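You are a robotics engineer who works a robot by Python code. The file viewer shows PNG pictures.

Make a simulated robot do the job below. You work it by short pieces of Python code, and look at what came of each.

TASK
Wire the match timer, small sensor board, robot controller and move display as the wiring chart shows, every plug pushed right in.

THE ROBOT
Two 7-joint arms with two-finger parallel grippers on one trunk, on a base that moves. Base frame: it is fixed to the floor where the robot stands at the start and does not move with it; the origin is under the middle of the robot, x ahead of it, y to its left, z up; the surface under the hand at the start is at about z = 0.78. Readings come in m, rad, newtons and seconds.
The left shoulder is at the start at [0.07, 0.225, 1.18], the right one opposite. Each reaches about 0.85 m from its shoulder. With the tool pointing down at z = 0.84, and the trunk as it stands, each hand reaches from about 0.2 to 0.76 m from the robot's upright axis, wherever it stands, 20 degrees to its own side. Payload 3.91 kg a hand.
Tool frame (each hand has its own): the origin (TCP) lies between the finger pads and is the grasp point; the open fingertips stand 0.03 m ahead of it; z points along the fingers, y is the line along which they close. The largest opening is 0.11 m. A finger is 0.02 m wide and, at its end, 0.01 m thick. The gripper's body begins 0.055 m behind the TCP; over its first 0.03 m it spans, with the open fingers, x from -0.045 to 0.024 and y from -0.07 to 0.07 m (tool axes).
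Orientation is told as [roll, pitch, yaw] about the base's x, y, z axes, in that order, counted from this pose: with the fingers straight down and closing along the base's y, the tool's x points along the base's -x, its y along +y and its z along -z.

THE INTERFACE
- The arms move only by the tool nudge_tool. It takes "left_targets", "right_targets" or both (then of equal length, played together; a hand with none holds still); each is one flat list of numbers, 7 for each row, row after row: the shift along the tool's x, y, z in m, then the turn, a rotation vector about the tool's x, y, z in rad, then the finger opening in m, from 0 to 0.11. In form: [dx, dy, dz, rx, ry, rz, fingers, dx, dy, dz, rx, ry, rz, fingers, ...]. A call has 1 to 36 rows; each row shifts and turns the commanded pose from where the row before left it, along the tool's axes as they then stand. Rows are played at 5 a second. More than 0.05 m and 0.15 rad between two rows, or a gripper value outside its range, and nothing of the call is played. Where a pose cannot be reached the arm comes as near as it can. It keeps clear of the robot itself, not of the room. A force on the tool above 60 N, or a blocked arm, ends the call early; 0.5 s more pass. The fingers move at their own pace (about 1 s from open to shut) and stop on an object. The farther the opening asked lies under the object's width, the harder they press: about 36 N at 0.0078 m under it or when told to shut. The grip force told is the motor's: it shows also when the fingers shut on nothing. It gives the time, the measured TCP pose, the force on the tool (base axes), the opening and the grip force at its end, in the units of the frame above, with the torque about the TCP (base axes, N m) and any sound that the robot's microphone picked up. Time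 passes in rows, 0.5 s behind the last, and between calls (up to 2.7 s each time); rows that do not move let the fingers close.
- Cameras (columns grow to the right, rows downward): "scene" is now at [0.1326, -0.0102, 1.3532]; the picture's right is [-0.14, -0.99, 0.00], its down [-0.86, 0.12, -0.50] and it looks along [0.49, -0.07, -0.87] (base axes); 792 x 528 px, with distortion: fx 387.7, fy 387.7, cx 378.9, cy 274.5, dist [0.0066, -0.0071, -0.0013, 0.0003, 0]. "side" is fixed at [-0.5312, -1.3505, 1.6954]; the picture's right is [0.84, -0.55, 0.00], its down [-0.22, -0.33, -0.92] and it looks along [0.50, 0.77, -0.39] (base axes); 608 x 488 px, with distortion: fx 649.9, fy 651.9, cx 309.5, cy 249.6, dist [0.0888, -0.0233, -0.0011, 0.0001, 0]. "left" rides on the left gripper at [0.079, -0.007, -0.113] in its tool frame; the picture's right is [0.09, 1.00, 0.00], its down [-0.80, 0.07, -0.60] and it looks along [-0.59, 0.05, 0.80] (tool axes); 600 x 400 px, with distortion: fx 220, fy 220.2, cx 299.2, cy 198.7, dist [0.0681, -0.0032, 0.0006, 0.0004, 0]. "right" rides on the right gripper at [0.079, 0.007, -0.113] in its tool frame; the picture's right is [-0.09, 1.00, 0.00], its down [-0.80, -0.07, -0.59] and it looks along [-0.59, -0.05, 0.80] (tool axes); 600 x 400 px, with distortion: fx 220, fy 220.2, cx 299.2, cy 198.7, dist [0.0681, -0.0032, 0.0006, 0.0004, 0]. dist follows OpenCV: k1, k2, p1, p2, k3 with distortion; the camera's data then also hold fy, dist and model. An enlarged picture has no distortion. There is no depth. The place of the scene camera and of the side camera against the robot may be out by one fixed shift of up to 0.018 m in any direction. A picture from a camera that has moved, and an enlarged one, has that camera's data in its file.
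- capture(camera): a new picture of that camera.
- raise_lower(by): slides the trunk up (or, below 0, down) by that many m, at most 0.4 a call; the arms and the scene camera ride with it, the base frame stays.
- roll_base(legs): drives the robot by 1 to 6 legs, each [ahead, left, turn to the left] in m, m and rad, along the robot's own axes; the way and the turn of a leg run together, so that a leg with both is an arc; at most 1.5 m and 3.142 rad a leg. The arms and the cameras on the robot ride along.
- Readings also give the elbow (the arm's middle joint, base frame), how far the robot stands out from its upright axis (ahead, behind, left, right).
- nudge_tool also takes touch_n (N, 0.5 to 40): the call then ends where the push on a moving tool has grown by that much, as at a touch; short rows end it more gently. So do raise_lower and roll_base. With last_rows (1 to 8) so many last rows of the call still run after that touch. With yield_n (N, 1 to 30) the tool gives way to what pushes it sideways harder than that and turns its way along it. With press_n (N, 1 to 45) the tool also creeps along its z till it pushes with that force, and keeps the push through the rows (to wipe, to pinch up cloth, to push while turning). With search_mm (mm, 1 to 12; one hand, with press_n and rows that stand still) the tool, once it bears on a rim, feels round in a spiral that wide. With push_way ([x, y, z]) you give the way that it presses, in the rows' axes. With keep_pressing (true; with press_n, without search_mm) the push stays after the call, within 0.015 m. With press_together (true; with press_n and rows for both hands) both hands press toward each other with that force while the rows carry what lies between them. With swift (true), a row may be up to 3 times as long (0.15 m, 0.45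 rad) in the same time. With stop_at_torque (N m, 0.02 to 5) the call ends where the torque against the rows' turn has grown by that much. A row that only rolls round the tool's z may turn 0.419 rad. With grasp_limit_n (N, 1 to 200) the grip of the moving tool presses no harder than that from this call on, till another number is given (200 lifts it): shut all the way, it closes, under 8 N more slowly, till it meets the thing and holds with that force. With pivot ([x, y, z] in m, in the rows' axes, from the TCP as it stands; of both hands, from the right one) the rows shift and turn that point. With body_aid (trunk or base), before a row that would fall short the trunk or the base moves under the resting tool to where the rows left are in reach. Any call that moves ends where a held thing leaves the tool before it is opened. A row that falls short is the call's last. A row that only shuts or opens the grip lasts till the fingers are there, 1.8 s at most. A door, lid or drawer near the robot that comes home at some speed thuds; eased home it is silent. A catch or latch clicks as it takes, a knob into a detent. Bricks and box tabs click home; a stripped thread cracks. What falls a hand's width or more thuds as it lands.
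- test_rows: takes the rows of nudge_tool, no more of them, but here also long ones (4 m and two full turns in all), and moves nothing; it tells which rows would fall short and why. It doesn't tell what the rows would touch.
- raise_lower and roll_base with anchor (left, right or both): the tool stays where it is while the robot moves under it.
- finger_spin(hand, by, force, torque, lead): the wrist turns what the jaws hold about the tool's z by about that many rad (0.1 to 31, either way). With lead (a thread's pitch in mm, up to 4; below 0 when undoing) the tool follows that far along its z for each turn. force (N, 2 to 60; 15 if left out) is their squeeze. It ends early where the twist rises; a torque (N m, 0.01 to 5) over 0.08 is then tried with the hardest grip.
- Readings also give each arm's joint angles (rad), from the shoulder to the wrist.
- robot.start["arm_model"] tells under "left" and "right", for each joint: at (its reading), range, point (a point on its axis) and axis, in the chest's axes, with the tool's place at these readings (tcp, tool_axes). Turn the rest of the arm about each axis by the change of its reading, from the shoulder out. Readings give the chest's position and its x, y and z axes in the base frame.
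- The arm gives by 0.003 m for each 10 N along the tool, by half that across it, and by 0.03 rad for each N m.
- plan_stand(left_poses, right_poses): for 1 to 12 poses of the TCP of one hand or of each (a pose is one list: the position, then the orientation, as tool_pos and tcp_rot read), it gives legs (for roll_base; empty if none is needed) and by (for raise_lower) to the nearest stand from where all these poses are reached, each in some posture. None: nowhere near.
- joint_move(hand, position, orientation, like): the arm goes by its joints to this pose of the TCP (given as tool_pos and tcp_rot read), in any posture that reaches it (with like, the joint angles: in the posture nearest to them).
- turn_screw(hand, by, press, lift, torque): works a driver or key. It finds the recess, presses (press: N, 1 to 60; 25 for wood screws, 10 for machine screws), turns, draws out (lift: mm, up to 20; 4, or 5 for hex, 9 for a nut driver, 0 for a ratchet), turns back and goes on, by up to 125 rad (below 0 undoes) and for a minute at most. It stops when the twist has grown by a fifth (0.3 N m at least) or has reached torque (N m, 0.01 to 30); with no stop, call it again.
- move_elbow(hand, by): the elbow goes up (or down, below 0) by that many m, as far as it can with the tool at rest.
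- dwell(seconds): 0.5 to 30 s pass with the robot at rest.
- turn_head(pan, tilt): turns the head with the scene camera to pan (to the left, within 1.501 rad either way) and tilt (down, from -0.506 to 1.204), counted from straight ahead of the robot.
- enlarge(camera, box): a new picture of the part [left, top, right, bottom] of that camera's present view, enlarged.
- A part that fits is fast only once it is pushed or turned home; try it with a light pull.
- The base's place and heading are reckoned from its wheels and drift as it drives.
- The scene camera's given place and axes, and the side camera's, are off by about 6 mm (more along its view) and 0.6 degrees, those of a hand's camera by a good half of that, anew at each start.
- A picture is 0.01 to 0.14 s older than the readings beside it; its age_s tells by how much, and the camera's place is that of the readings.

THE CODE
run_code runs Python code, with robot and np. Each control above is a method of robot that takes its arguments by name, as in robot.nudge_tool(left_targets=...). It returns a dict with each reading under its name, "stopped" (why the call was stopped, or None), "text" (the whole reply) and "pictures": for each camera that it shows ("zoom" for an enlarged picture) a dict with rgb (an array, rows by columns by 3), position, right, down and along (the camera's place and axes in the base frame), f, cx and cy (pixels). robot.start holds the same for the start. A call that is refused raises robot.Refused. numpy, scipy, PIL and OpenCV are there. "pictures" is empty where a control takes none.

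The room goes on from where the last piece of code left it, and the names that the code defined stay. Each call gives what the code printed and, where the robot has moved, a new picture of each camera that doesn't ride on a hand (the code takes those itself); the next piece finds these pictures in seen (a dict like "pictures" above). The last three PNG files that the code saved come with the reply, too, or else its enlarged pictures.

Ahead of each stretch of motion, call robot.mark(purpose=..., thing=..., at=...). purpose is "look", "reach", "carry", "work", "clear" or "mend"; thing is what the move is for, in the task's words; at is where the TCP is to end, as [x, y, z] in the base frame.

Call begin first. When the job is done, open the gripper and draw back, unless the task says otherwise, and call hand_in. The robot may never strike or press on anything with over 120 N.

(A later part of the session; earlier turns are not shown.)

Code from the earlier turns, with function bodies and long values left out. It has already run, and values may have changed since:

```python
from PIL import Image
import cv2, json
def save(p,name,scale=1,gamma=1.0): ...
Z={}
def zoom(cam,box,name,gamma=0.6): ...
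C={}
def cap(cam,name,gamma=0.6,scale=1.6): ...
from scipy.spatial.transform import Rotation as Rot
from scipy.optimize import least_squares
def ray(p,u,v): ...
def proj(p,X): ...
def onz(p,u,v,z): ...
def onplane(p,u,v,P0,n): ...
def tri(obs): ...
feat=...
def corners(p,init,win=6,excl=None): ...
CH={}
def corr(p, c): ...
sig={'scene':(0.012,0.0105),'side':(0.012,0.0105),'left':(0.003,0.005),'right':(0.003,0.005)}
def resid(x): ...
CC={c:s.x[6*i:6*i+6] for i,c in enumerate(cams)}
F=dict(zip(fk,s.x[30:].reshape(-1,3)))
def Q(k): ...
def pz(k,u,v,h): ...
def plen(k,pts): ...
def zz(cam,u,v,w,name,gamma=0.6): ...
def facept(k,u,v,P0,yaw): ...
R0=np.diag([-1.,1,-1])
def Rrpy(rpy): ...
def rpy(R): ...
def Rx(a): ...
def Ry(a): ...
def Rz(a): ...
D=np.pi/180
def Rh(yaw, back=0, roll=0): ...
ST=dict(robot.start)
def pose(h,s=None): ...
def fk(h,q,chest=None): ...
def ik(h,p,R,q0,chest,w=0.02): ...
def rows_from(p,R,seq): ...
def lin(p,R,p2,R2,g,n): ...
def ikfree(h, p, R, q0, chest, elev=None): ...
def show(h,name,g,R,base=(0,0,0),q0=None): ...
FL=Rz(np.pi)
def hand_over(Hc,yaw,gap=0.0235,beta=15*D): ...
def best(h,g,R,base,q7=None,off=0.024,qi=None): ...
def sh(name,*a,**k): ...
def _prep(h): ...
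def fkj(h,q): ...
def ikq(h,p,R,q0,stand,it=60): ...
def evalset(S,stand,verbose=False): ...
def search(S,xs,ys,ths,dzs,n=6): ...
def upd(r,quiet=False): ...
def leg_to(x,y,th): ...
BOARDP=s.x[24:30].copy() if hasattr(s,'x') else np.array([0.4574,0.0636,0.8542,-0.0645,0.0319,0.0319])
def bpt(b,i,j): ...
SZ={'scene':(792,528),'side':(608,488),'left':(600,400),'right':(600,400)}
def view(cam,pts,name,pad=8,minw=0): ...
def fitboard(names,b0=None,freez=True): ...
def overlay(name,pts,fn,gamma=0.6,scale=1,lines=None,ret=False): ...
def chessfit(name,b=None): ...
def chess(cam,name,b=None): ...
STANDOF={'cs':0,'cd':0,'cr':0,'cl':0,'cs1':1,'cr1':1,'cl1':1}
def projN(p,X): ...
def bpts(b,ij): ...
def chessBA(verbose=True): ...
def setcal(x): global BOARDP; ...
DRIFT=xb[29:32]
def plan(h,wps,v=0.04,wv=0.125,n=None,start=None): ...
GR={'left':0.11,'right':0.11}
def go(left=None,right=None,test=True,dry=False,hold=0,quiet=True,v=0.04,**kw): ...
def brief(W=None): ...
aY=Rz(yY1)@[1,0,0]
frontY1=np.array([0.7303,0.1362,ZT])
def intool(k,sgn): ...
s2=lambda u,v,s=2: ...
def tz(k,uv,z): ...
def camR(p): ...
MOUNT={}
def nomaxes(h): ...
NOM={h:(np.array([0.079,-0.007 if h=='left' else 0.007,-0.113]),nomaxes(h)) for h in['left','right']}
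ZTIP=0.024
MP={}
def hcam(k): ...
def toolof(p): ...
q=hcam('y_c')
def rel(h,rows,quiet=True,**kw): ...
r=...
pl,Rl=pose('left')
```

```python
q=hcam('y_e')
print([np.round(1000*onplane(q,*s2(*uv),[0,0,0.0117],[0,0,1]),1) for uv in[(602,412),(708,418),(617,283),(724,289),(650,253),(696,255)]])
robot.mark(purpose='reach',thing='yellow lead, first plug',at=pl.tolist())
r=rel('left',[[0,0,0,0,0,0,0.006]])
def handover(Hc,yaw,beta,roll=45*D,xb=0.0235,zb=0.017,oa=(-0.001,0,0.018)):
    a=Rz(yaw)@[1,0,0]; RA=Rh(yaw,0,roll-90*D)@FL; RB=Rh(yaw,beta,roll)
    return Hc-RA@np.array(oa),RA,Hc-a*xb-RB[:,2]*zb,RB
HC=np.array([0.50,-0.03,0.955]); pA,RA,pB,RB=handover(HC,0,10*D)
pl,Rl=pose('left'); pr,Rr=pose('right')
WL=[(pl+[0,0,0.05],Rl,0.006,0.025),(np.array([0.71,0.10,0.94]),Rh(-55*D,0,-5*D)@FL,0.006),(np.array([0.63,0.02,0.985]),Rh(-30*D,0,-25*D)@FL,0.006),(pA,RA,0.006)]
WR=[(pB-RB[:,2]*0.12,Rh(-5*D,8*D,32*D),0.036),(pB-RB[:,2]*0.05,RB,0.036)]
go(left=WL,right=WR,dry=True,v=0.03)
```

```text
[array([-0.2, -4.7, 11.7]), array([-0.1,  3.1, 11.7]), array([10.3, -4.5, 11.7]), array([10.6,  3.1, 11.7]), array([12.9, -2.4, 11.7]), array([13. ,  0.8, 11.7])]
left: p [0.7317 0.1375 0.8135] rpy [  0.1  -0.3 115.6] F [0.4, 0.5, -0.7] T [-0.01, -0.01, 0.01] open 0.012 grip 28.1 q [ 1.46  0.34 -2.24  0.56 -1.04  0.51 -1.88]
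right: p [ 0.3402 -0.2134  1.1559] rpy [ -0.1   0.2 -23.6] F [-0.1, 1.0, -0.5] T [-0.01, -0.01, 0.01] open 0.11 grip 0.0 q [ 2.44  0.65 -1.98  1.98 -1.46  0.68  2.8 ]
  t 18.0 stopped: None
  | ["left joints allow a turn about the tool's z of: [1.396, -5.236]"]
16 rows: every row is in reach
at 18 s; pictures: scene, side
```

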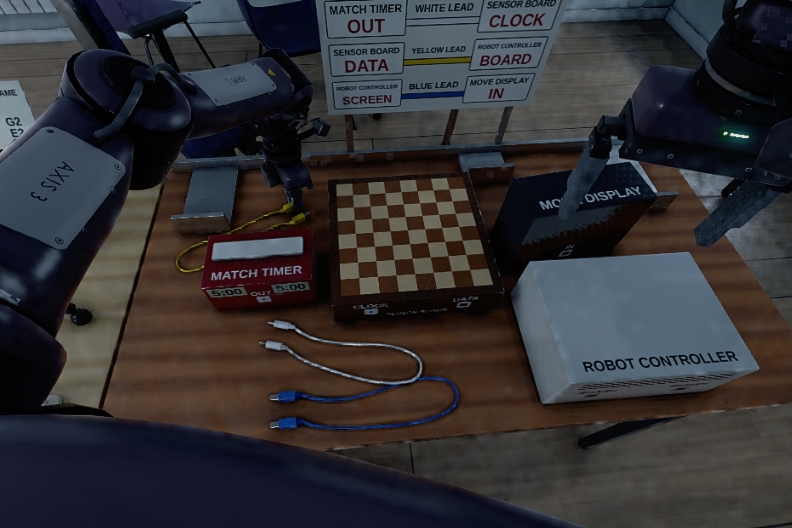

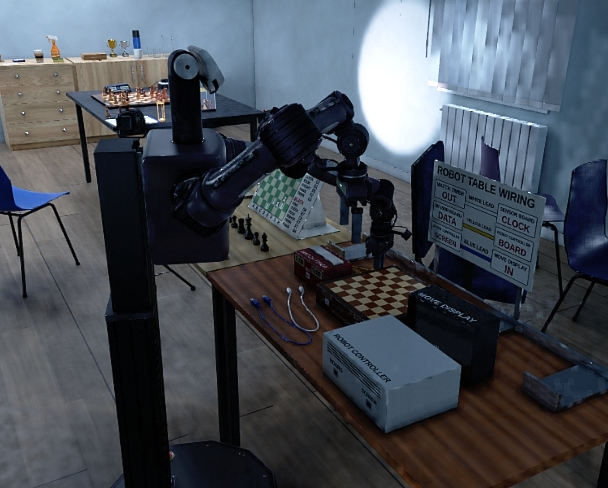

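```python
pA,RA,pB,RB=handover(HC,0,10*D,oa=(0,0,0.018))
WL[-1]=(pA,RA,0.006)
robot.mark(purpose='carry',thing='yellow lead, first plug: to the other hand for a quarter roll',at=pA.tolist())
go(left=WL,right=WR,test=False,v=0.03,hold=1)
def hview(h,pts,name,pad=8,minw=0):
    # pts in the tool frame
    p0=robot.capture(camera=h)['pictures'][h]; p0['cam']=h; Z[name+'_full']=p0; q=hcam(name+'_full')
    uv=np.array([proj(q,X) for X in pts]); W,Hh=SZ[h]
    c=(uv.min(0)+uv.max(0))/2; w=max(np.ptp(uv[:,0])+2*pad,(np.ptp(uv[:,1])+2*pad)*W/Hh,minw); hh=w*Hh/W
    box=[int(max(0,c[0]-w/2)),int(max(0,c[1]-hh/2)),int(min(W,c[0]+w/2)),int(min(Hh,c[1]+hh/2))]
    p=robot.enlarge(camera=h,box=box)['pictures']['zoom']; p['cam']=h; Z[name]=p; return p
hview('right',[[0.025,-.02,0.067],[-0.045,.02,0.06]],'h1',pad=10); save(Z['h1'],'a.png',2,0.6)
hview('left',[[0.02,-.022,0.025],[-0.04,.03,0.015]],'h2',pad=10); save(Z['h2'],'b.png',2,0.6)
view('scene',[HC+[0.03,0.03,0],HC-[0.05,0.06,0]],'h3',pad=10); save(Z['h3'],'c.png',1.5,0.5)
```

```text
left: p [ 0.501  -0.0181  0.9658] rpy [ 45.1   0.3 179.9] F [-0.7, 0.7, -0.6] T [-0.05, 0.01, 0.02] open 0.012 grip 28.1 q [ 1.31  1.09 -1.54  2.02 -0.68  0.02 -0.31] err(mm) [ 1.  -0.8 -1.9] 0.0067
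right: p [ 0.4636 -0.0772  1.0035] rpy [45.6 -7.1 -7.2] F [-1.4, -0.1, 0.4] T [0.01, 0.02, -0.01] open 0.0357 grip 0.0 q [ 1.74  0.64 -1.93  1.76 -0.57  0.5   2.56] err(mm) [-1.3 -0.5  1.8] 0.0031
  t 22.6 stopped: None
  rows 16 | ["left joints allow a turn about the tool's z of: [2.793, -3.316]", "right joints allow a turn about the tool's z of: [0.524, -5.934]"]
at 23 s; pictures: scene, side, a.png, b.png, c.png
```

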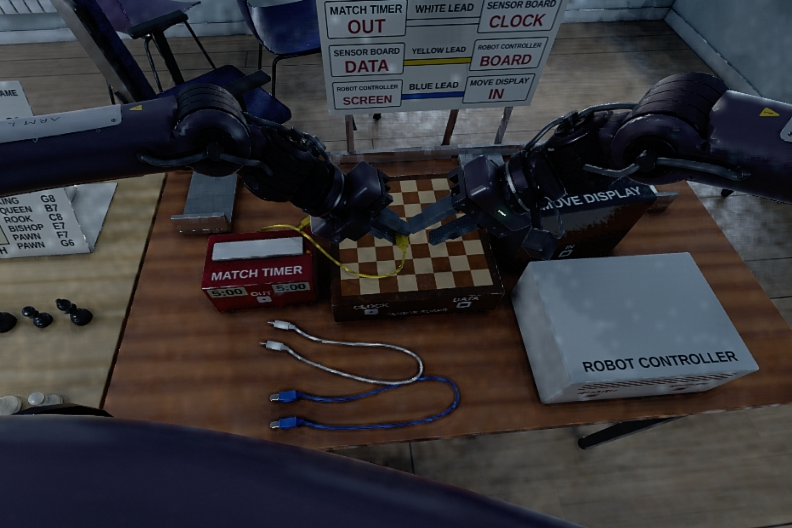

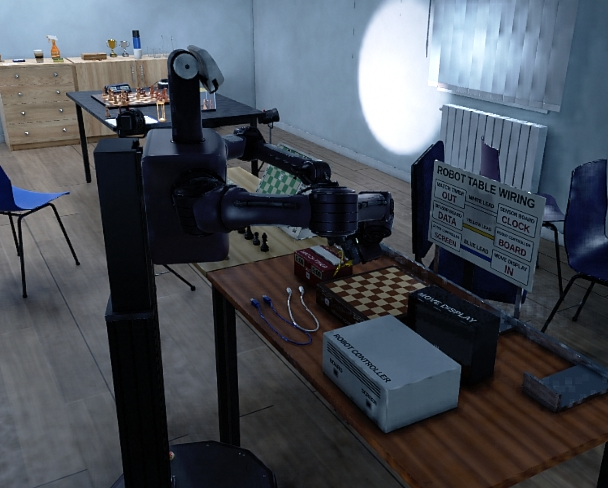

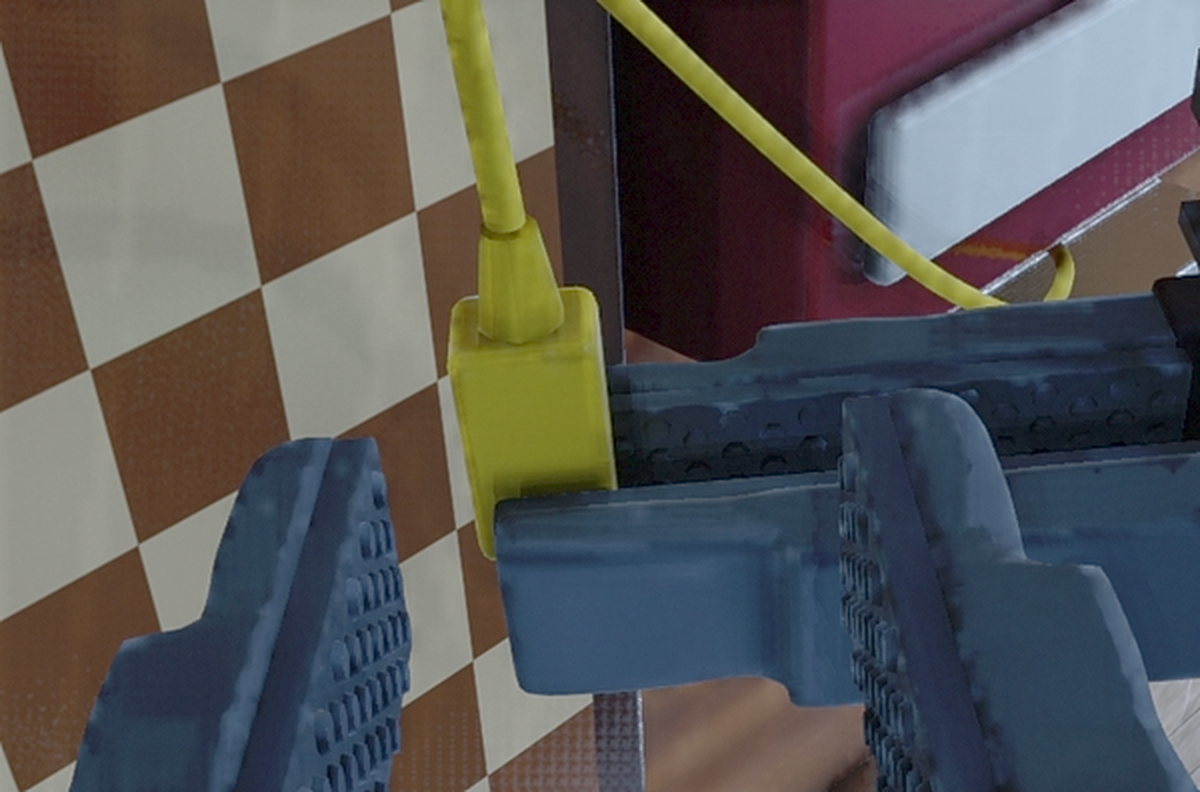

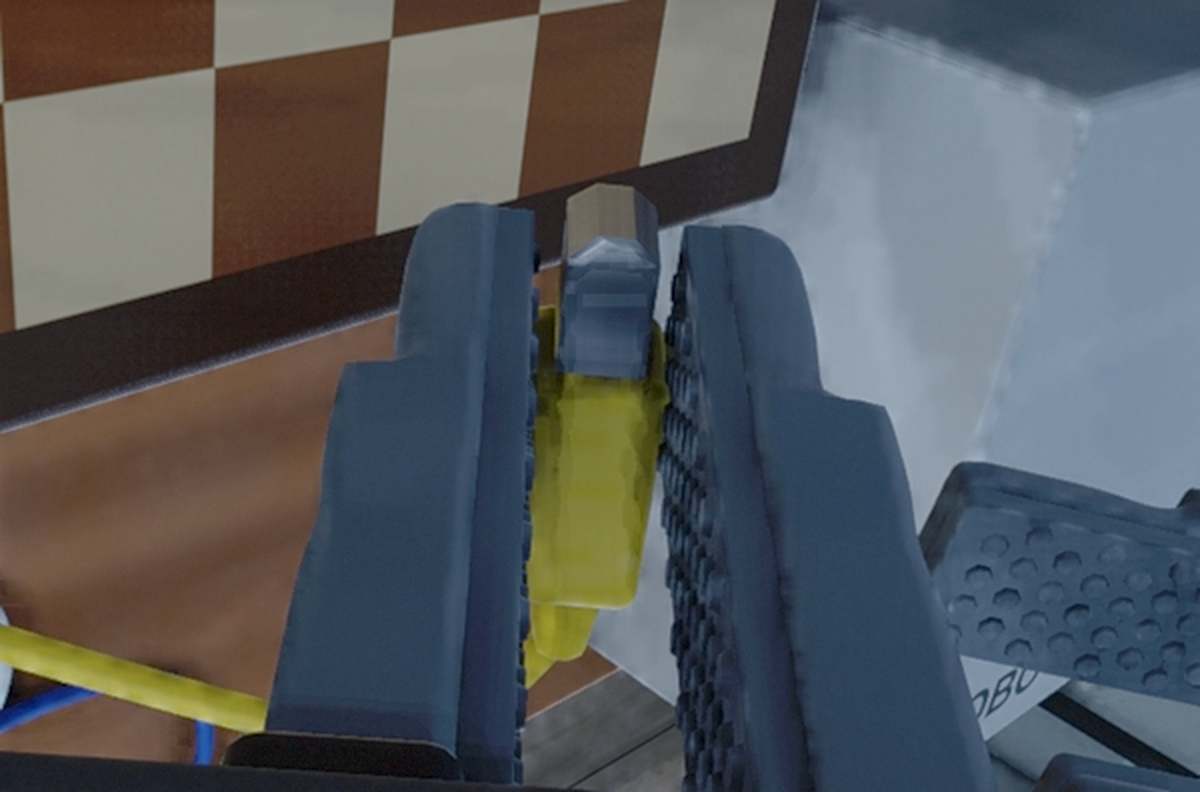

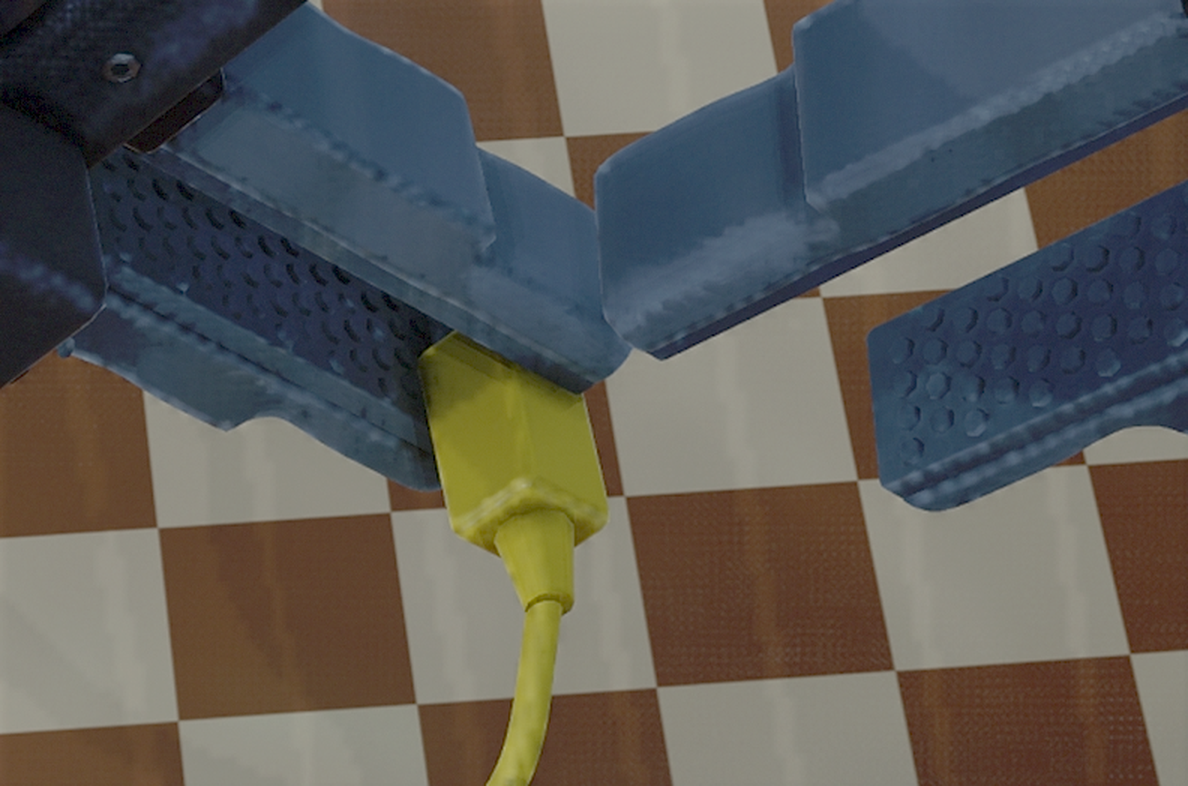

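```python
obsR=[('f3',(262,66),(.0095,-.0556)),('f3',(332,268),(-.0095,-.0556)),('f4',(257,65),(.0095,.0556)),('f4',(224,283),(-.0095,.0556)),('h1',s2(375,438),(.0095,-.0186)),('h1',s2(843,399),(.0095,.0186))]
print([ (proj(hcam(k),[*xy,ZTIP])-uv).round(1) for k,uv,xy in obsR])
def boxl(T,x0,x1,hy,hz,c):
    p,R=T; V=[p+R@[x,y,z] for x in(x0,x1) for y in(-hy,hy) for z in(-hz,hz)]
    return [(V[i],V[j],c) for i in range(8) for j in range(i+1,8) if bin(i^j).count('1')==1]
def plugl(T): return boxl(T,-0.026,0,0.0085,0.0065,(255,0,0))+boxl(T,0,0.013,0.006,0.004,(0,255,255))+[(T[0],T[0]+T[1]@[-0.036,0,0],(255,255,255))]
def fingl(T,op):
    p,R=T; L=[]
    for s in(-1,1): L+=boxl((p+R@[0,s*(op/2+0.0006+0.002),(ZTIP-0.02)/2+0.0],R),-.0095,.0095,0.002,(ZTIP+0.02)/2,(0,255,0))
    return L
def draw(q,lines,scale=2,gamma=0.6,pts=()):
    a=(255*(np.asarray(q['rgb'])/255.)**gamma).astype(np.uint8); a=cv2.resize(a,None,fx=scale,fy=scale,interpolation=cv2.INTER_CUBIC)
    P=lambda X: tuple(np.round(((proj(q,X)+.5)*scale-.5)*16).astype(int).tolist())
    for A,B,c in lines: cv2.line(a,P(A),P(B),c,1,cv2.LINE_AA,4)
    for X in pts: cv2.circle(a,P(X),32,(0,255,0),-1,cv2.LINE_AA,4)
    return a
def mul(A,B): return A[0]+A[1]@B[0],A[1]@B[1]
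def inv(A): return -A[1].T@A[0],A[1].T
TA=pose('left'); TB=pose('right'); print(toolof(Z['h2'])[0],toolof(Z['h1'])[0])
PinA=(np.array([0,0,0.018]),np.array([[1,0,0],[0,0,1],[0,-1,0.]]).T)
AinB=mul(inv(TB),TA)
Image.fromarray(draw(hcam('h1'),plugl(mul(AinB,PinA))+fingl(AinB,0.012))).save('a.png')
Image.fromarray(draw(hcam('h2'),plugl(PinA)+fingl(inv(AinB),0.036))).save('b.png')
print(mul(AinB,PinA))
```

```text
[array([0.1, 2.1]), array([0.2, 1.5]), array([-0.7, -2.1]), array([ 0.5, -1.3]), array([-1.1,  0.2]), array([-0. , -0.2])]
[ 0.4996 -0.0177  0.9656] [ 0.4645 -0.0775  1.0032]
(array([-0.0249, -0.0031,  0.0739]), array([[-0.9855, -0.0035,  0.1696],
       [ 0.0027, -1.    , -0.0054],
       [ 0.1697, -0.0049,  0.9855]]))
at 23 s; pictures: a.png, b.png
```

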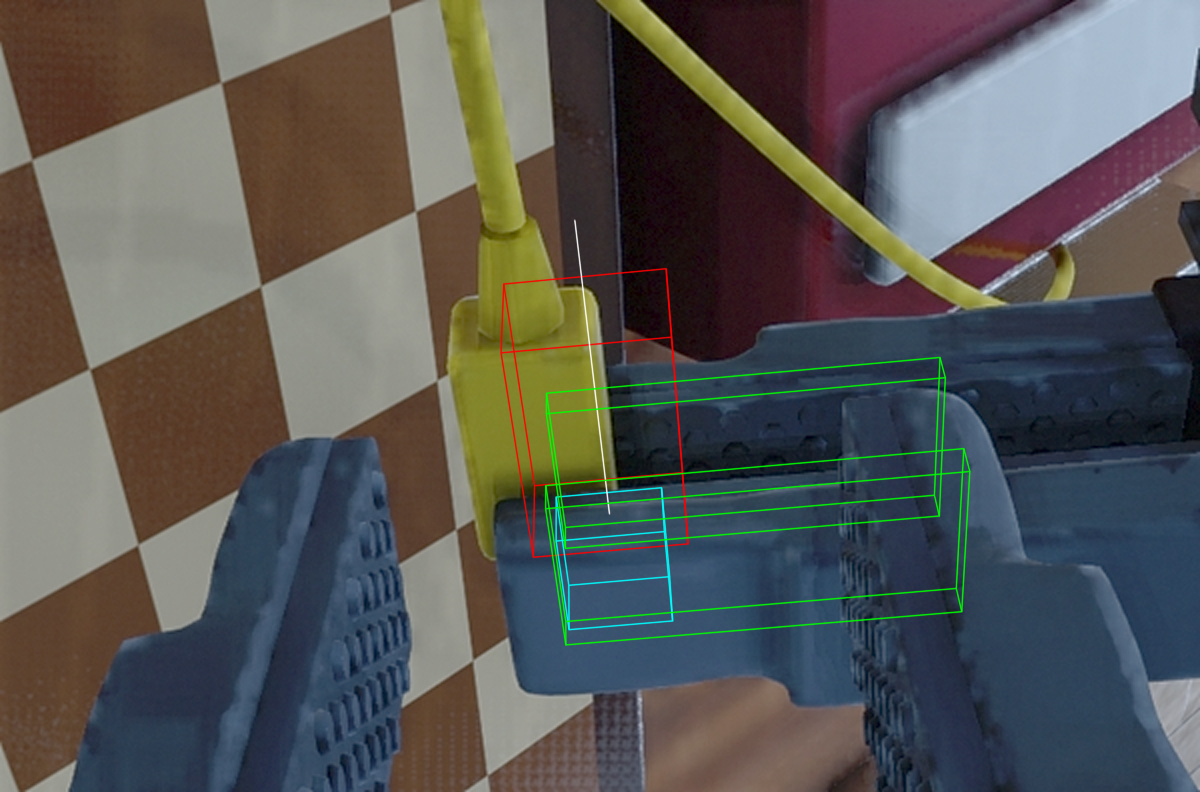

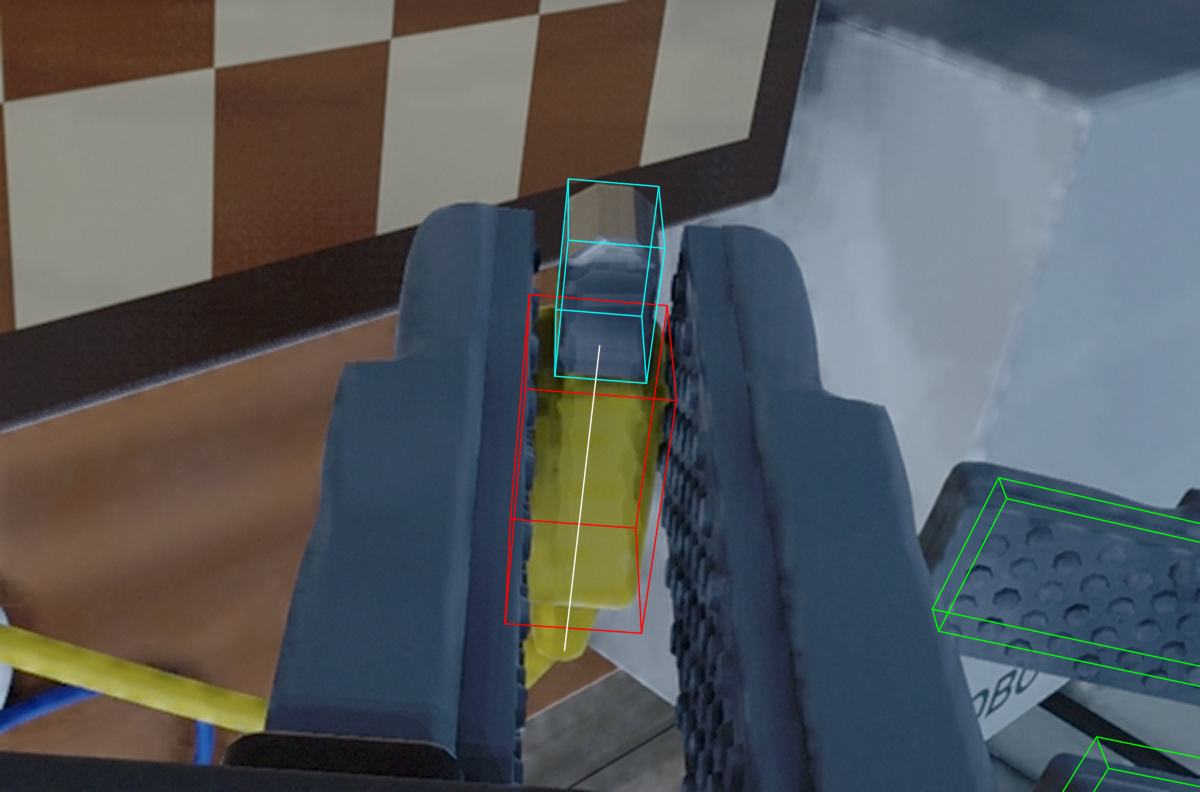

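```python
BL,BW,BH=0.025,0.008,0.006
def plugl(T): return boxl(T,-BL,0,BW,BH,(255,0,0))+boxl(T,0,0.013,0.006,0.004,(0,255,255))+[(T[0],T[0]+T[1]@[-0.035,0,0],(255,255,255))]
def f(t):
    T=(AinB[0]+t,AinB[1]); r=[]
    cands=[T[0]+T[1]@[-.0095,s*.0066,ZTIP] for s in(-1,1)]; c=min(cands,key=lambda X:X[2])
    r+=list(proj(hcam('h1'),c)-s2(496,500))
    P=mul(T,PinA); r+=list(proj(hcam('h1'),P[0]+P[1]@[-BL,0,0])-s2(523,320))
    Ti=inv(T); r+=list(proj(hcam('h2'),Ti[0]+Ti[1]@[-.0095,-0.0186,ZTIP])-s2(962,488))
    return r
s_=least_squares(f,np.zeros(3),x_scale=0.01); print(s_.x,s_.fun.round(1))
AinB2=(AinB[0]+s_.x,AinB[1]); PinB=mul(AinB2,PinA); print(PinB)
Image.fromarray(np.vstack([draw(hcam('h1'),plugl(PinB)+fingl(AinB2,0.012),1.5),draw(hcam('h2'),plugl(PinA)+fingl(inv(AinB2),0.036),1.5)])).save('a.png')
HOFF=s_.x.copy()
want=Ry(0)@np.array([0,0,0.017])+PinB[1][:,0]*0.0225
print('shift',PinB[0]-want)
```

```text
[ 0.003  -0.0052 -0.0075] [-3.3 -1.8  3.3  1.4 -0.3  0.2]
(array([-0.0219, -0.0082,  0.0664]), array([[-0.9855, -0.0035,  0.1696],
       [ 0.0027, -1.    , -0.0054],
       [ 0.1697, -0.0049,  0.9855]]))
shift [ 0.0003 -0.0083  0.0456]
at 23 s; pictures: a.png
```

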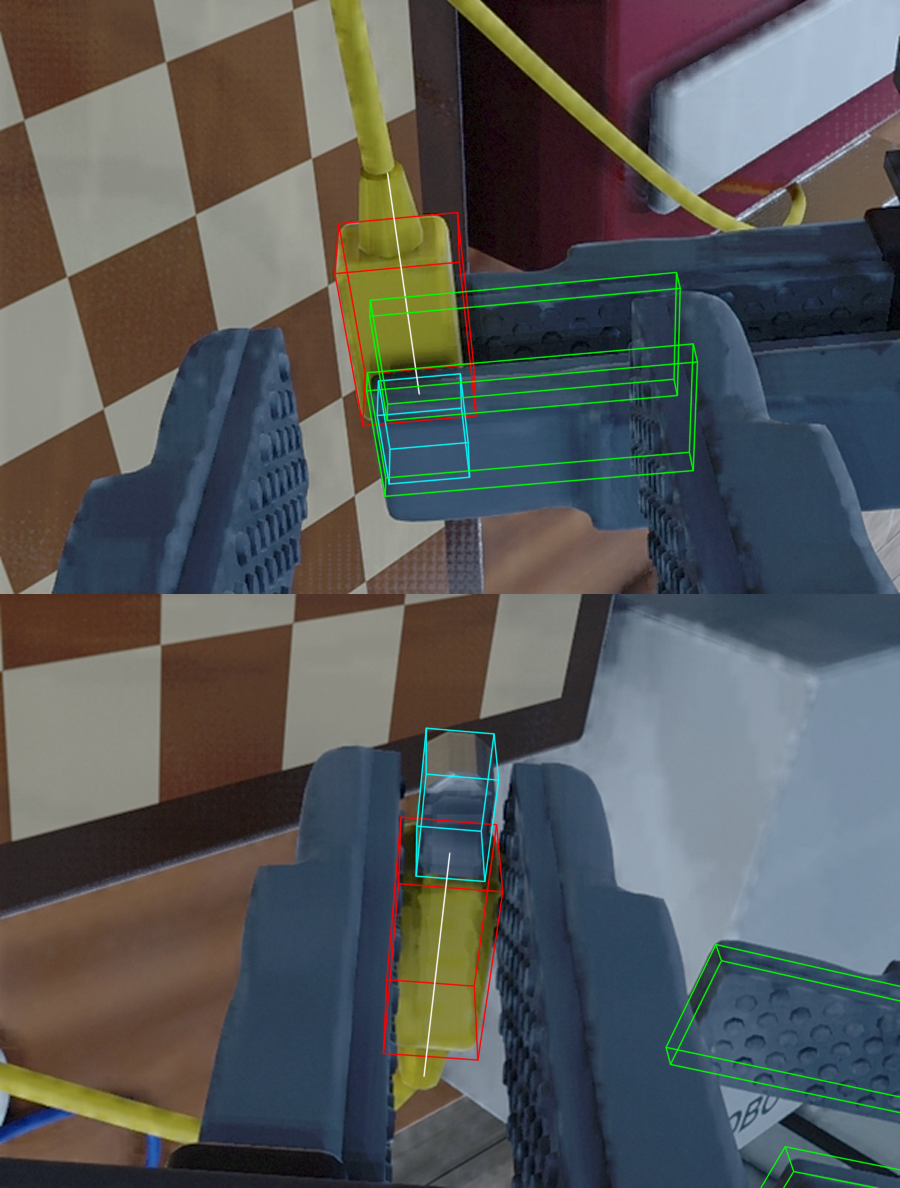

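```python
def bnow(): 
    b=BOARDP.copy(); b[:2]+=DRIFT[:2]; b[3]+=DRIFT[2]; return b
for cam,nm in[('left','cl3'),('right','cr3')]:
    try:
        b=bnow(); p0=robot.capture(camera=cam)['pictures'][cam]; p0['cam']=cam; Z[nm+'_full']=p0
        ij=np.array([(i,j) for i in range(9) for j in range(9)],float); uv=np.array([proj(Q(nm+'_full'),X) for X in bpts(b,ij)])
        ok=(uv[:,0]>0)&(uv[:,0]<600)&(uv[:,1]>0)&(uv[:,1]<225)
        view(cam,bpts(b,ij[ok]),nm); chessfit(nm,b); fitboard([nm],b); STANDOF[nm]=1
    except Exception as ex: print(nm,ex)
def chk(keys):
    ims=[]
    for k in keys:
        a=(255*(np.asarray(Z[k]['rgb'])/255.)**.7).astype(np.uint8).copy()
        for (i,j),(u,v) in zip(*CH[k]):
            cv2.circle(a,(int(round(u)),int(round(v))),2,(0,255,0),-1); cv2.putText(a,f'{int(i)}{int(j)}',(int(u)+2,int(v)-2),0,0.35,(0,255,255))
        ims.append(cv2.resize(a,(700,470)))
    Image.fromarray(np.hstack(ims)).save('a.png')
chk(['cl3','cr3'])
sig['left']=(np.array([.004,.004,.008]),0.006); sig['right']=sig['left']
xb=chessBA()
```

```text
25 0.17690784
['cl3'] d [ 0.001   0.004  -0.0015  0.0013] rms 0.19926286757884346
27 0.19056505
['cr3'] d [-0.0025 -0.0033 -0.0029  0.0003] rms 0.21643548218595804
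scene [ 0.0015  0.0062 -0.0015 -0.0037  0.003  -0.014 ] [0.0009 0.0008 0.0009 0.001  0.0012 0.0014]
side [ 0.004   0.0086  0.0056  0.0044  0.0045 -0.0051] [0.0028 0.0015 0.0036 0.0013 0.0018 0.0014]
left [-0.0019 -0.0002  0.0055  0.0003  0.0025 -0.0039] [0.0004 0.0006 0.0006 0.0009 0.0011 0.0012]
right [-0.0002  0.0014  0.0101  0.0041  0.0002 -0.0001] [0.0008 0.0007 0.0007 0.001  0.0011 0.0013]
board [ 0.4618  0.063   0.8479 -0.0623  0.0319] [0.0005 0.0006 0.001  0.0015 0.0001] drift [ 0.0011  0.0011 -0.    ] 0.4760256171903315
at 23 s; pictures: a.png
```

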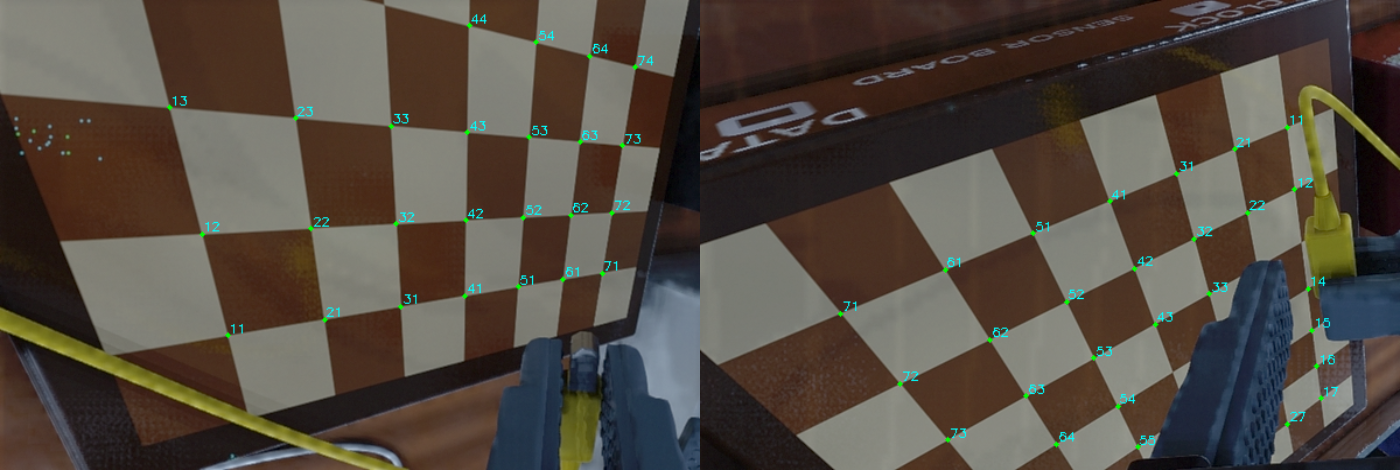

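```python
setcal(xb); DRIFT=xb[29:32]; ZT=0.783; ZTIP=0.029
obsL=[('f1',(327,40),(.0095,-.0556)),('f2',(341,50),(.0095,.0556)),('f2',(271,242),(-.0095,.0556)),('f5',s2(276,194),(.0095,-.01765)),('f5',s2(1074,264),(.0095,.01765))]
for h,obs in{'left':obsL,'right':obsR}.items():
    def f(x):
        MP[h]=x; return np.concatenate([proj(hcam(k),[*xy,ZTIP])-uv for k,uv,xy in obs])
    s_=least_squares(f,NOM[h][0],x_scale=0.01); MP[h]=s_.x; print(h,s_.x,s_.fun.round(1),NOM[h][1].T@(s_.x-NOM[h][0]),CC[h][:3])
for k in fk_ if 'fk_' in dir() else list(feat):
    X,e=tri([(corr(p,CC[p['cam']]),u,v) for p,u,v in feat[k]]); F[k]=X; print(k,X,e)
PinA=(np.array([0,0,0.023]),PinA[1])
def f(t):
    T=(AinB[0]+t,AinB[1]); r=[]
    c=min([T[0]+T[1]@[-.0095,s*.0066,ZTIP] for s in(-1,1)],key=lambda X:X[2])
    r+=list(proj(hcam('h1'),c)-s2(496,500))
    P=mul(T,PinA); r+=list(proj(hcam('h1'),P[0]+P[1]@[-BL,0,0])-s2(523,320))
    Ti=inv(T); r+=list(proj(hcam('h2'),Ti[0]+Ti[1]@[-.0095,-0.0186,ZTIP])-s2(962,488))
    return r
s_=least_squares(f,np.zeros(3),x_scale=0.01); print(s_.x,s_.fun.round(1))
PinB=mul((AinB[0]+s_.x,AinB[1]),PinA); sh_=PinB[0]-(np.array([0,0,0.022])+PinB[1][:,0]*0.0225); print(sh_)
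robot.mark(purpose='reach',thing='yellow lead, first plug (from the left hand)',at=(TB[0]+TB[1]@sh_).tolist())
r=rel('right',[[sh_[0]/2,sh_[1]*0.7,0.012,0,0,0,0.036],[sh_[0]/2,sh_[1]*0.3,0.015,0,0,0,0.036],[0,0,0.012,0,0,0,0.036],[0,0,sh_[2]-0.039,0,0,0,0.036]],touch_n=4)
hview('right',[[0.025,-.02,0.02],[-0.04,.02,0.02]],'h4',pad=10); hview('left',[[0.02,-.022,0.025],[-0.04,.03,0.015]],'h5',pad=10)
PinB=(np.array([0,0,0.022])+PinB[1][:,0]*0.0225,PinB[1])
Image.fromarray(np.vstack([draw(hcam('h4'),plugl(PinB),1.5),draw(hcam('h5'),plugl(PinA),1.5)])).save('a.png')
view('scene',[HC+[0.03,0.03,0],HC-[0.05,0.03,0]],'h6',pad=10); save(Z['h6'],'c.png',1,0.5)
```

```text
left [ 0.0742 -0.0097 -0.108 ] [-0.6 -0.6 -0.4 -0.4 -0.2  1.8  1.9  0.2 -0.6 -0.8] [-0.0031  0.0006  0.0067] [-0.0019 -0.0002  0.0055]
right [ 0.0711  0.006  -0.1049] [ 0.4 -0.1 -0.2 -0.4 -0.2 -0.   0.3  0.6 -0.7 -0.2  0.4  0.1] [-0.0003  0.0016  0.0113] [-0.0002  0.0014  0.0101]
w1tip [0.4627 0.1964 0.7875] [0.0004, 0.0014, 0.0003, 0.0008]
w2tip [0.4257 0.2099 0.7875] [0.0005, 0.001, 0.0005, 0.0006]
clock [0.4414 0.0165 0.8173] [0.001, 0.0002, 0.0011]
data [ 0.4318 -0.143   0.8174] [0.0012, 0.0012]
IN [ 0.5122 -0.3647  0.811 ] [0.0006, 0.0006]
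BOARD [ 0.2513 -0.2928  0.8172] [0.0001, 0.0001]
SCREEN [ 0.2406 -0.4318  0.8174] [0.0002, 0.0002]
ctl_top_FL [ 0.2585 -0.2306  0.8909] [0.0011, 0.0011]
ctl_top_FR [ 0.238  -0.4957  0.8914] [0.0, 0.0]
ctl_bot_FL [ 0.2585 -0.2305  0.7825] [0.0001, 0.0001]
ctl_bot_FR [ 0.2376 -0.4968  0.785 ] [0.0011, 0.0011]
ctl_top_BL [ 0.4552 -0.2441  0.8912] [0.0004, 0.0006, 0.0007]
ctl_top_BR [ 0.4331 -0.5115  0.8921] [0.0001, 0.0001]
dsp_top_FL [ 0.5043 -0.2535  0.9409] [0.0007, 0.0001, 0.0007]
dsp_top_FR [ 0.5153 -0.4686  0.9405] [0.0009, 0.0008, 0.0009]
dsp_top_BL [ 0.5915 -0.2493  0.9416] [0.0003, 0.0003]
dsp_top_BR [ 0.601  -0.4652  0.9417] [0.0001, 0.0001]
OUT [0.4925 0.1956 0.817 ] [0.0006, 0.0008, 0.0014, 0.0002]
tm_top_FL [0.4995 0.2856 0.8651] [0.0015, 0.0006, 0.0015, 0.0011]
tm_top_FR [0.4895 0.1071 0.866 ] [0.0022, 0.0012, 0.0024, 0.0008]
tm_top_BL [0.6054 0.2792 0.8666] [0.0011, 0.0005, 0.0012, 0.0004]
tm_top_BR [0.5955 0.1008 0.8683] [0.0008, 0.0002, 0.0009]
bd_top_FL [0.447  0.0799 0.8457] [0.0009, 0.0002, 0.0007, 0.0005]
bd_top_FR [ 0.4281 -0.2066  0.8468] [0.001, 0.001]
bd_bot_FL [0.4472 0.0799 0.7835] [0.0003, 0.0001, 0.0002]
bd_top_BL [0.7297 0.0607 0.8483] [0.0008, 0.0008]
[ 0.003  -0.0002 -0.0025] [-3.5 -1.9  3.4  1.3 -0.4  0.4]
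[ 0.0003 -0.0083  0.0456]
left: p [ 0.501  -0.0178  0.9659] rpy [ 45.1   0.3 179.9] F [-1.4, -0.7, -0.1] T [0.04, -0.02, 0.0] open 0.012 grip 28.2 q [ 1.32  1.09 -1.53  2.03 -0.69  0.02 -0.3 ]
right: p [ 0.4713 -0.0515  0.9656] rpy [45.6 -7.1 -7.2] F [-0.1, -0.3, 0.2] T [-0.02, 0.01, 0.0] open 0.0357 grip 0.1 q [ 1.68  0.55 -1.96  1.7  -0.5   0.44  2.57]
  t 24.9 stopped: None
  | ["right joints allow a turn about the tool's z of: [0.698, -5.934]"]
at 25 s; pictures: scene, side, a.png, c.png
```

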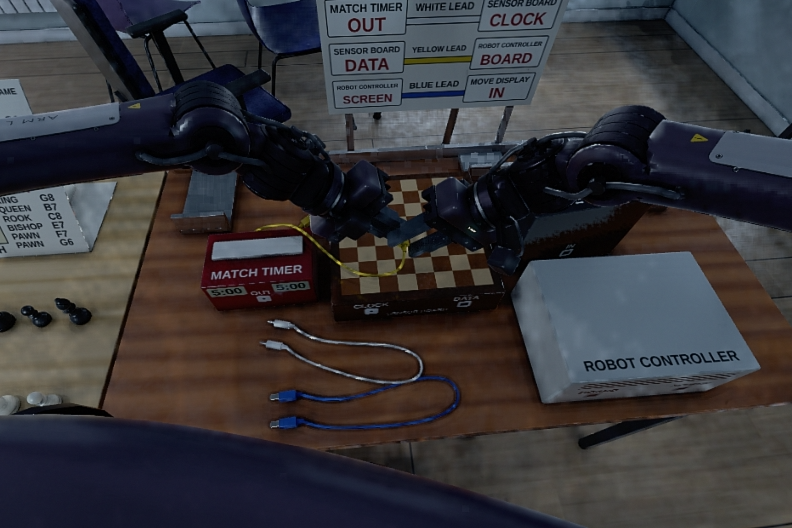

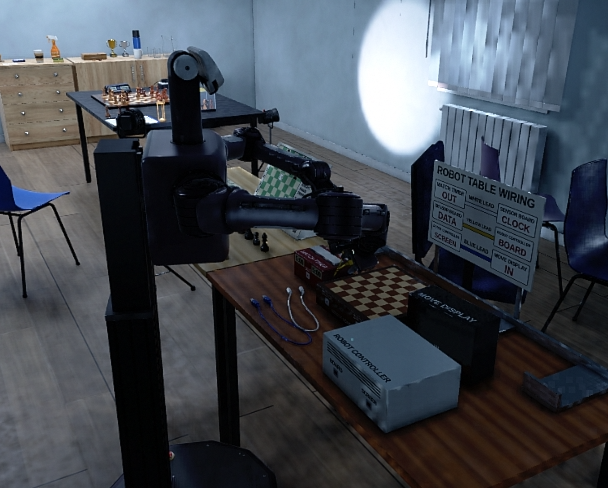

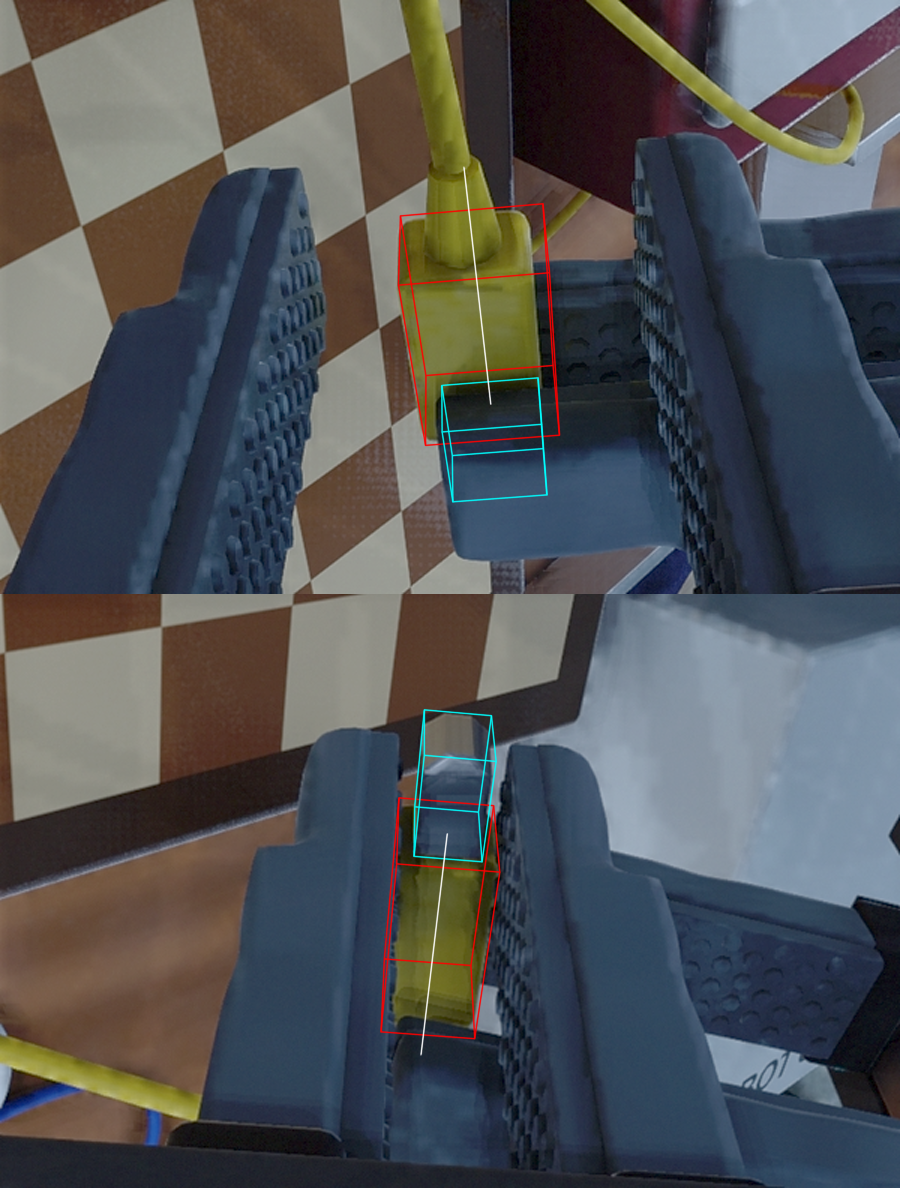

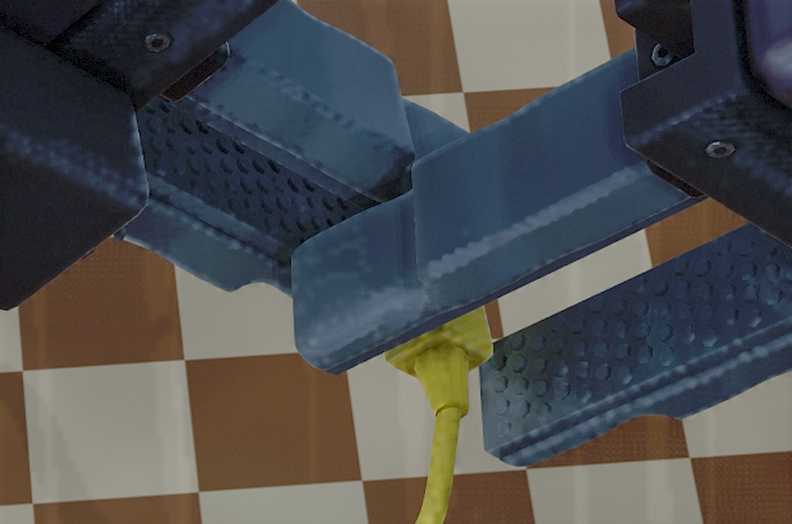

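```python
r=rel('right',[[0,-0.0006,0,0,0,0,0.02],[0,0,0,0,0,0,0.0]]+[[0,0,0,0,0,0,0.0]]*1)
robot.mark(purpose='clear',thing='yellow lead, first plug',at=pose('left')[0].tolist())
if ST['right_opening']>0.012 and ST['right_grip_force']>20:
    r=rel('left',[[0,0,0,0,0,0,0.03]])
hview('right',[[0.025,-.02,0.02],[-0.04,.02,0.02]],'h4',pad=10)
Image.fromarray(draw(hcam('h4'),plugl(PinB),2)).save('a.png')
```

```text
left: p [ 0.501  -0.018   0.9659] rpy [  45.3    0.2 -180.1] F [0.6, -0.2, -0.8] T [-0.01, 0.04, 0.02] open 0.012 grip 27.9 q [ 1.32  1.09 -1.53  2.03 -0.69  0.02 -0.3 ]
right: p [ 0.4712 -0.0529  0.9642] rpy [45.6 -7.  -7.2] F [-1.3, 1.5, -0.2] T [-0.02, -0.02, 0.02] open 0.0139 grip 36.3 q [ 1.68  0.55 -1.96  1.7  -0.5   0.44  2.57]
  t 26.5 stopped: None
  | ["right joints allow a turn about the tool's z of: [0.698, -5.934]"]
left: p [ 0.501  -0.0166  0.9663] rpy [ 45.2   0.2 180. ] F [-0.5, -0.8, -0.5] T [-0.03, 0.0, 0.02] open 0.0298 grip 0.1 q [ 1.32  1.09 -1.53  2.02 -0.69  0.02 -0.3 ]
right: p [ 0.4715 -0.0531  0.9641] rpy [45.4 -7.  -7.1] F [1.1, -0.2, 0.0] T [0.0, -0.01, 0.01] open 0.0139 grip 35.9 q [ 1.68  0.55 -1.96  1.7  -0.5   0.44  2.57]
  t 27.3 stopped: None
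  | ["left joints allow a turn about the tool's z of: [2.793, -3.316]"]
at 27 s; pictures: scene, side, a.png
```

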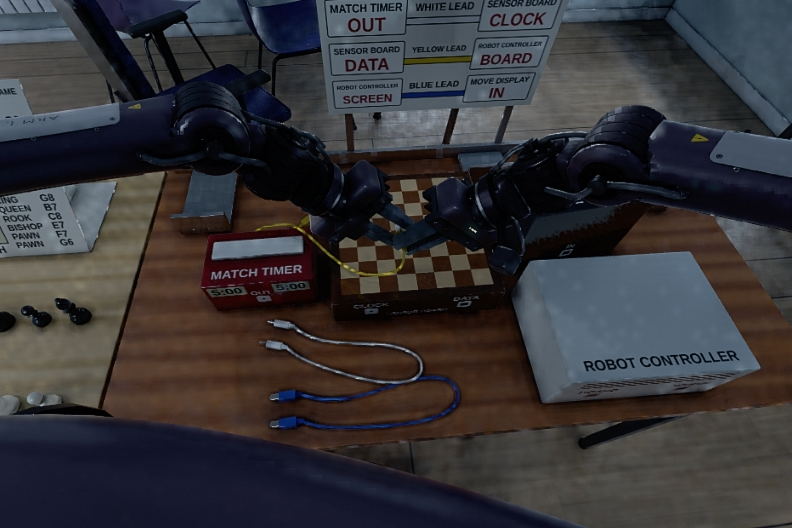

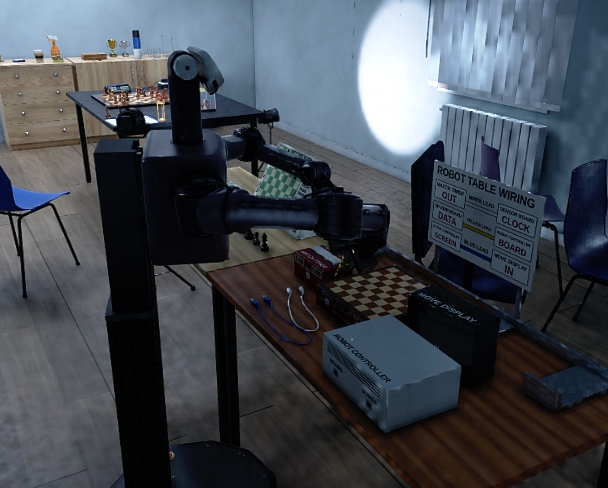

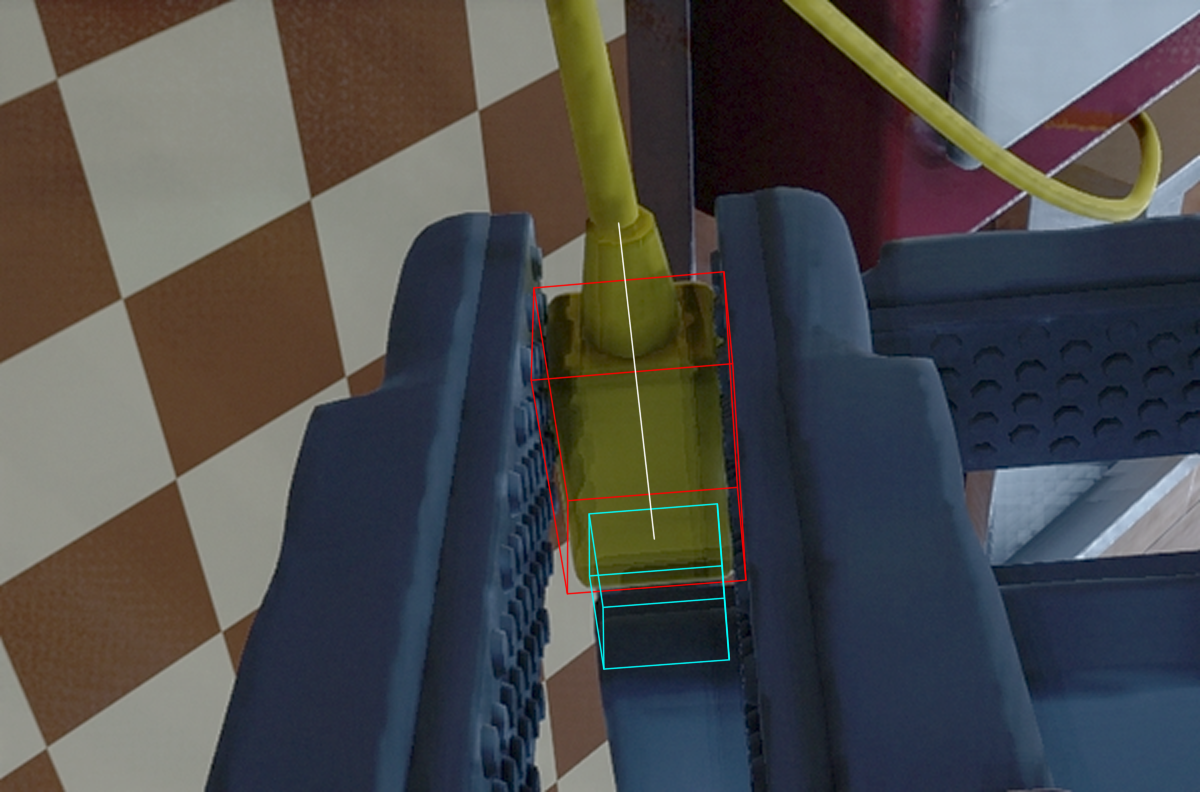

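```python
BW=0.007
def plugT(P,yaw):  # plug frame in the world: x to the tip, z up
    return (np.array(P,float),Rz(yaw))
def graspT(beta,xb=0.0225,zb=0.022):
    R=(Ry(-beta)@R0).T; return (np.array([0,0,zb])+R[:,0]*xb,R)   # plug in the tool frame
def toolfor(PT,G): return mul(PT,inv(G))
G=graspT(10*D); print(G,PinB)
yB=-0.0623; nB=Rz(yB)@[1,0,0]; DATA=F['data']+[DRIFT[0],DRIFT[1],0]
Tpre=toolfor(plugT(DATA-nB*0.033,yB),G)
pl,Rl=pose('left'); pr,Rr=pose('right')
WL=[(pl+[0.035,0.005,0.005],Rl,0.03),(np.array([0.58,-0.02,0.96]),Rh(0,0,-25*D)@FL,0.08),(np.array([0.59,-0.095,0.91]),Rh(yB)@FL,0.08),(np.array([0.59,-0.10,0.885]),Rh(yB)@FL,0.08,0.02)]
WR=[(pr+[-0.03,-0.005,0],Rr,0),(np.array([0.385,-0.105,0.925]),Rh(-2*D,10*D,20*D),0),(Tpre[0]+[-0.005,0.003,0.03],Tpre[1],0),(Tpre[0],Tpre[1],0,0.02)]
robot.mark(purpose='carry',thing='yellow lead, first plug to sensor board DATA',at=Tpre[0].tolist())
go(left=WL,right=WR,v=0.03,hold=1)
hview('right',[[0.01,-.025,0.02],[-0.07,.025,0.03]],'i1',pad=10)
Image.fromarray(draw(hcam('i1'),plugl(G),2)).save('a.png'); save(Z['i1'],'b.png',2,0.6)
```

```text
(array([-0.0222,  0.    ,  0.0259]), array([[-0.9848,  0.    , -0.1736],
       [ 0.    ,  1.    ,  0.    ],
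       [ 0.1736,  0.    , -0.9848]])) (array([-0.0222,  0.0001,  0.0258]), array([[-0.9855, -0.0035,  0.1696],
       [ 0.0027, -1.    , -0.0054],
       [ 0.1697, -0.0049,  0.9855]]))
left: p [ 0.5882 -0.0974  0.8845] rpy [  0.2  -0.2 176.6] F [-1.0, -0.2, -0.8] T [0.0, 0.02, -0.02] open 0.0795 grip 0.0 q [ 1.57  0.05 -1.94  0.87 -1.28  0.23 -0.37] err(mm) [-1.8  2.6 -0.5] 0.0063
right: p [ 0.374  -0.1368  0.8406] rpy [  0.2 -10.2  -3.7] F [-0.1, 0.2, 0.3] T [-0.01, 0.01, -0.02] open 0.0139 grip 35.9 q [ 1.65  0.42 -2.12  1.92 -0.97 -0.26  2.66] err(mm) [0.3 1.4 1.5] 0.0053
  t 30.6 stopped: None
  rows 11 | ["left joints allow a turn about the tool's z of: [2.967, -3.491]", "right joints allow a turn about the tool's z of: [0.524, -5.934]"]
at 31 s; pictures: scene, side, a.png, b.png
```

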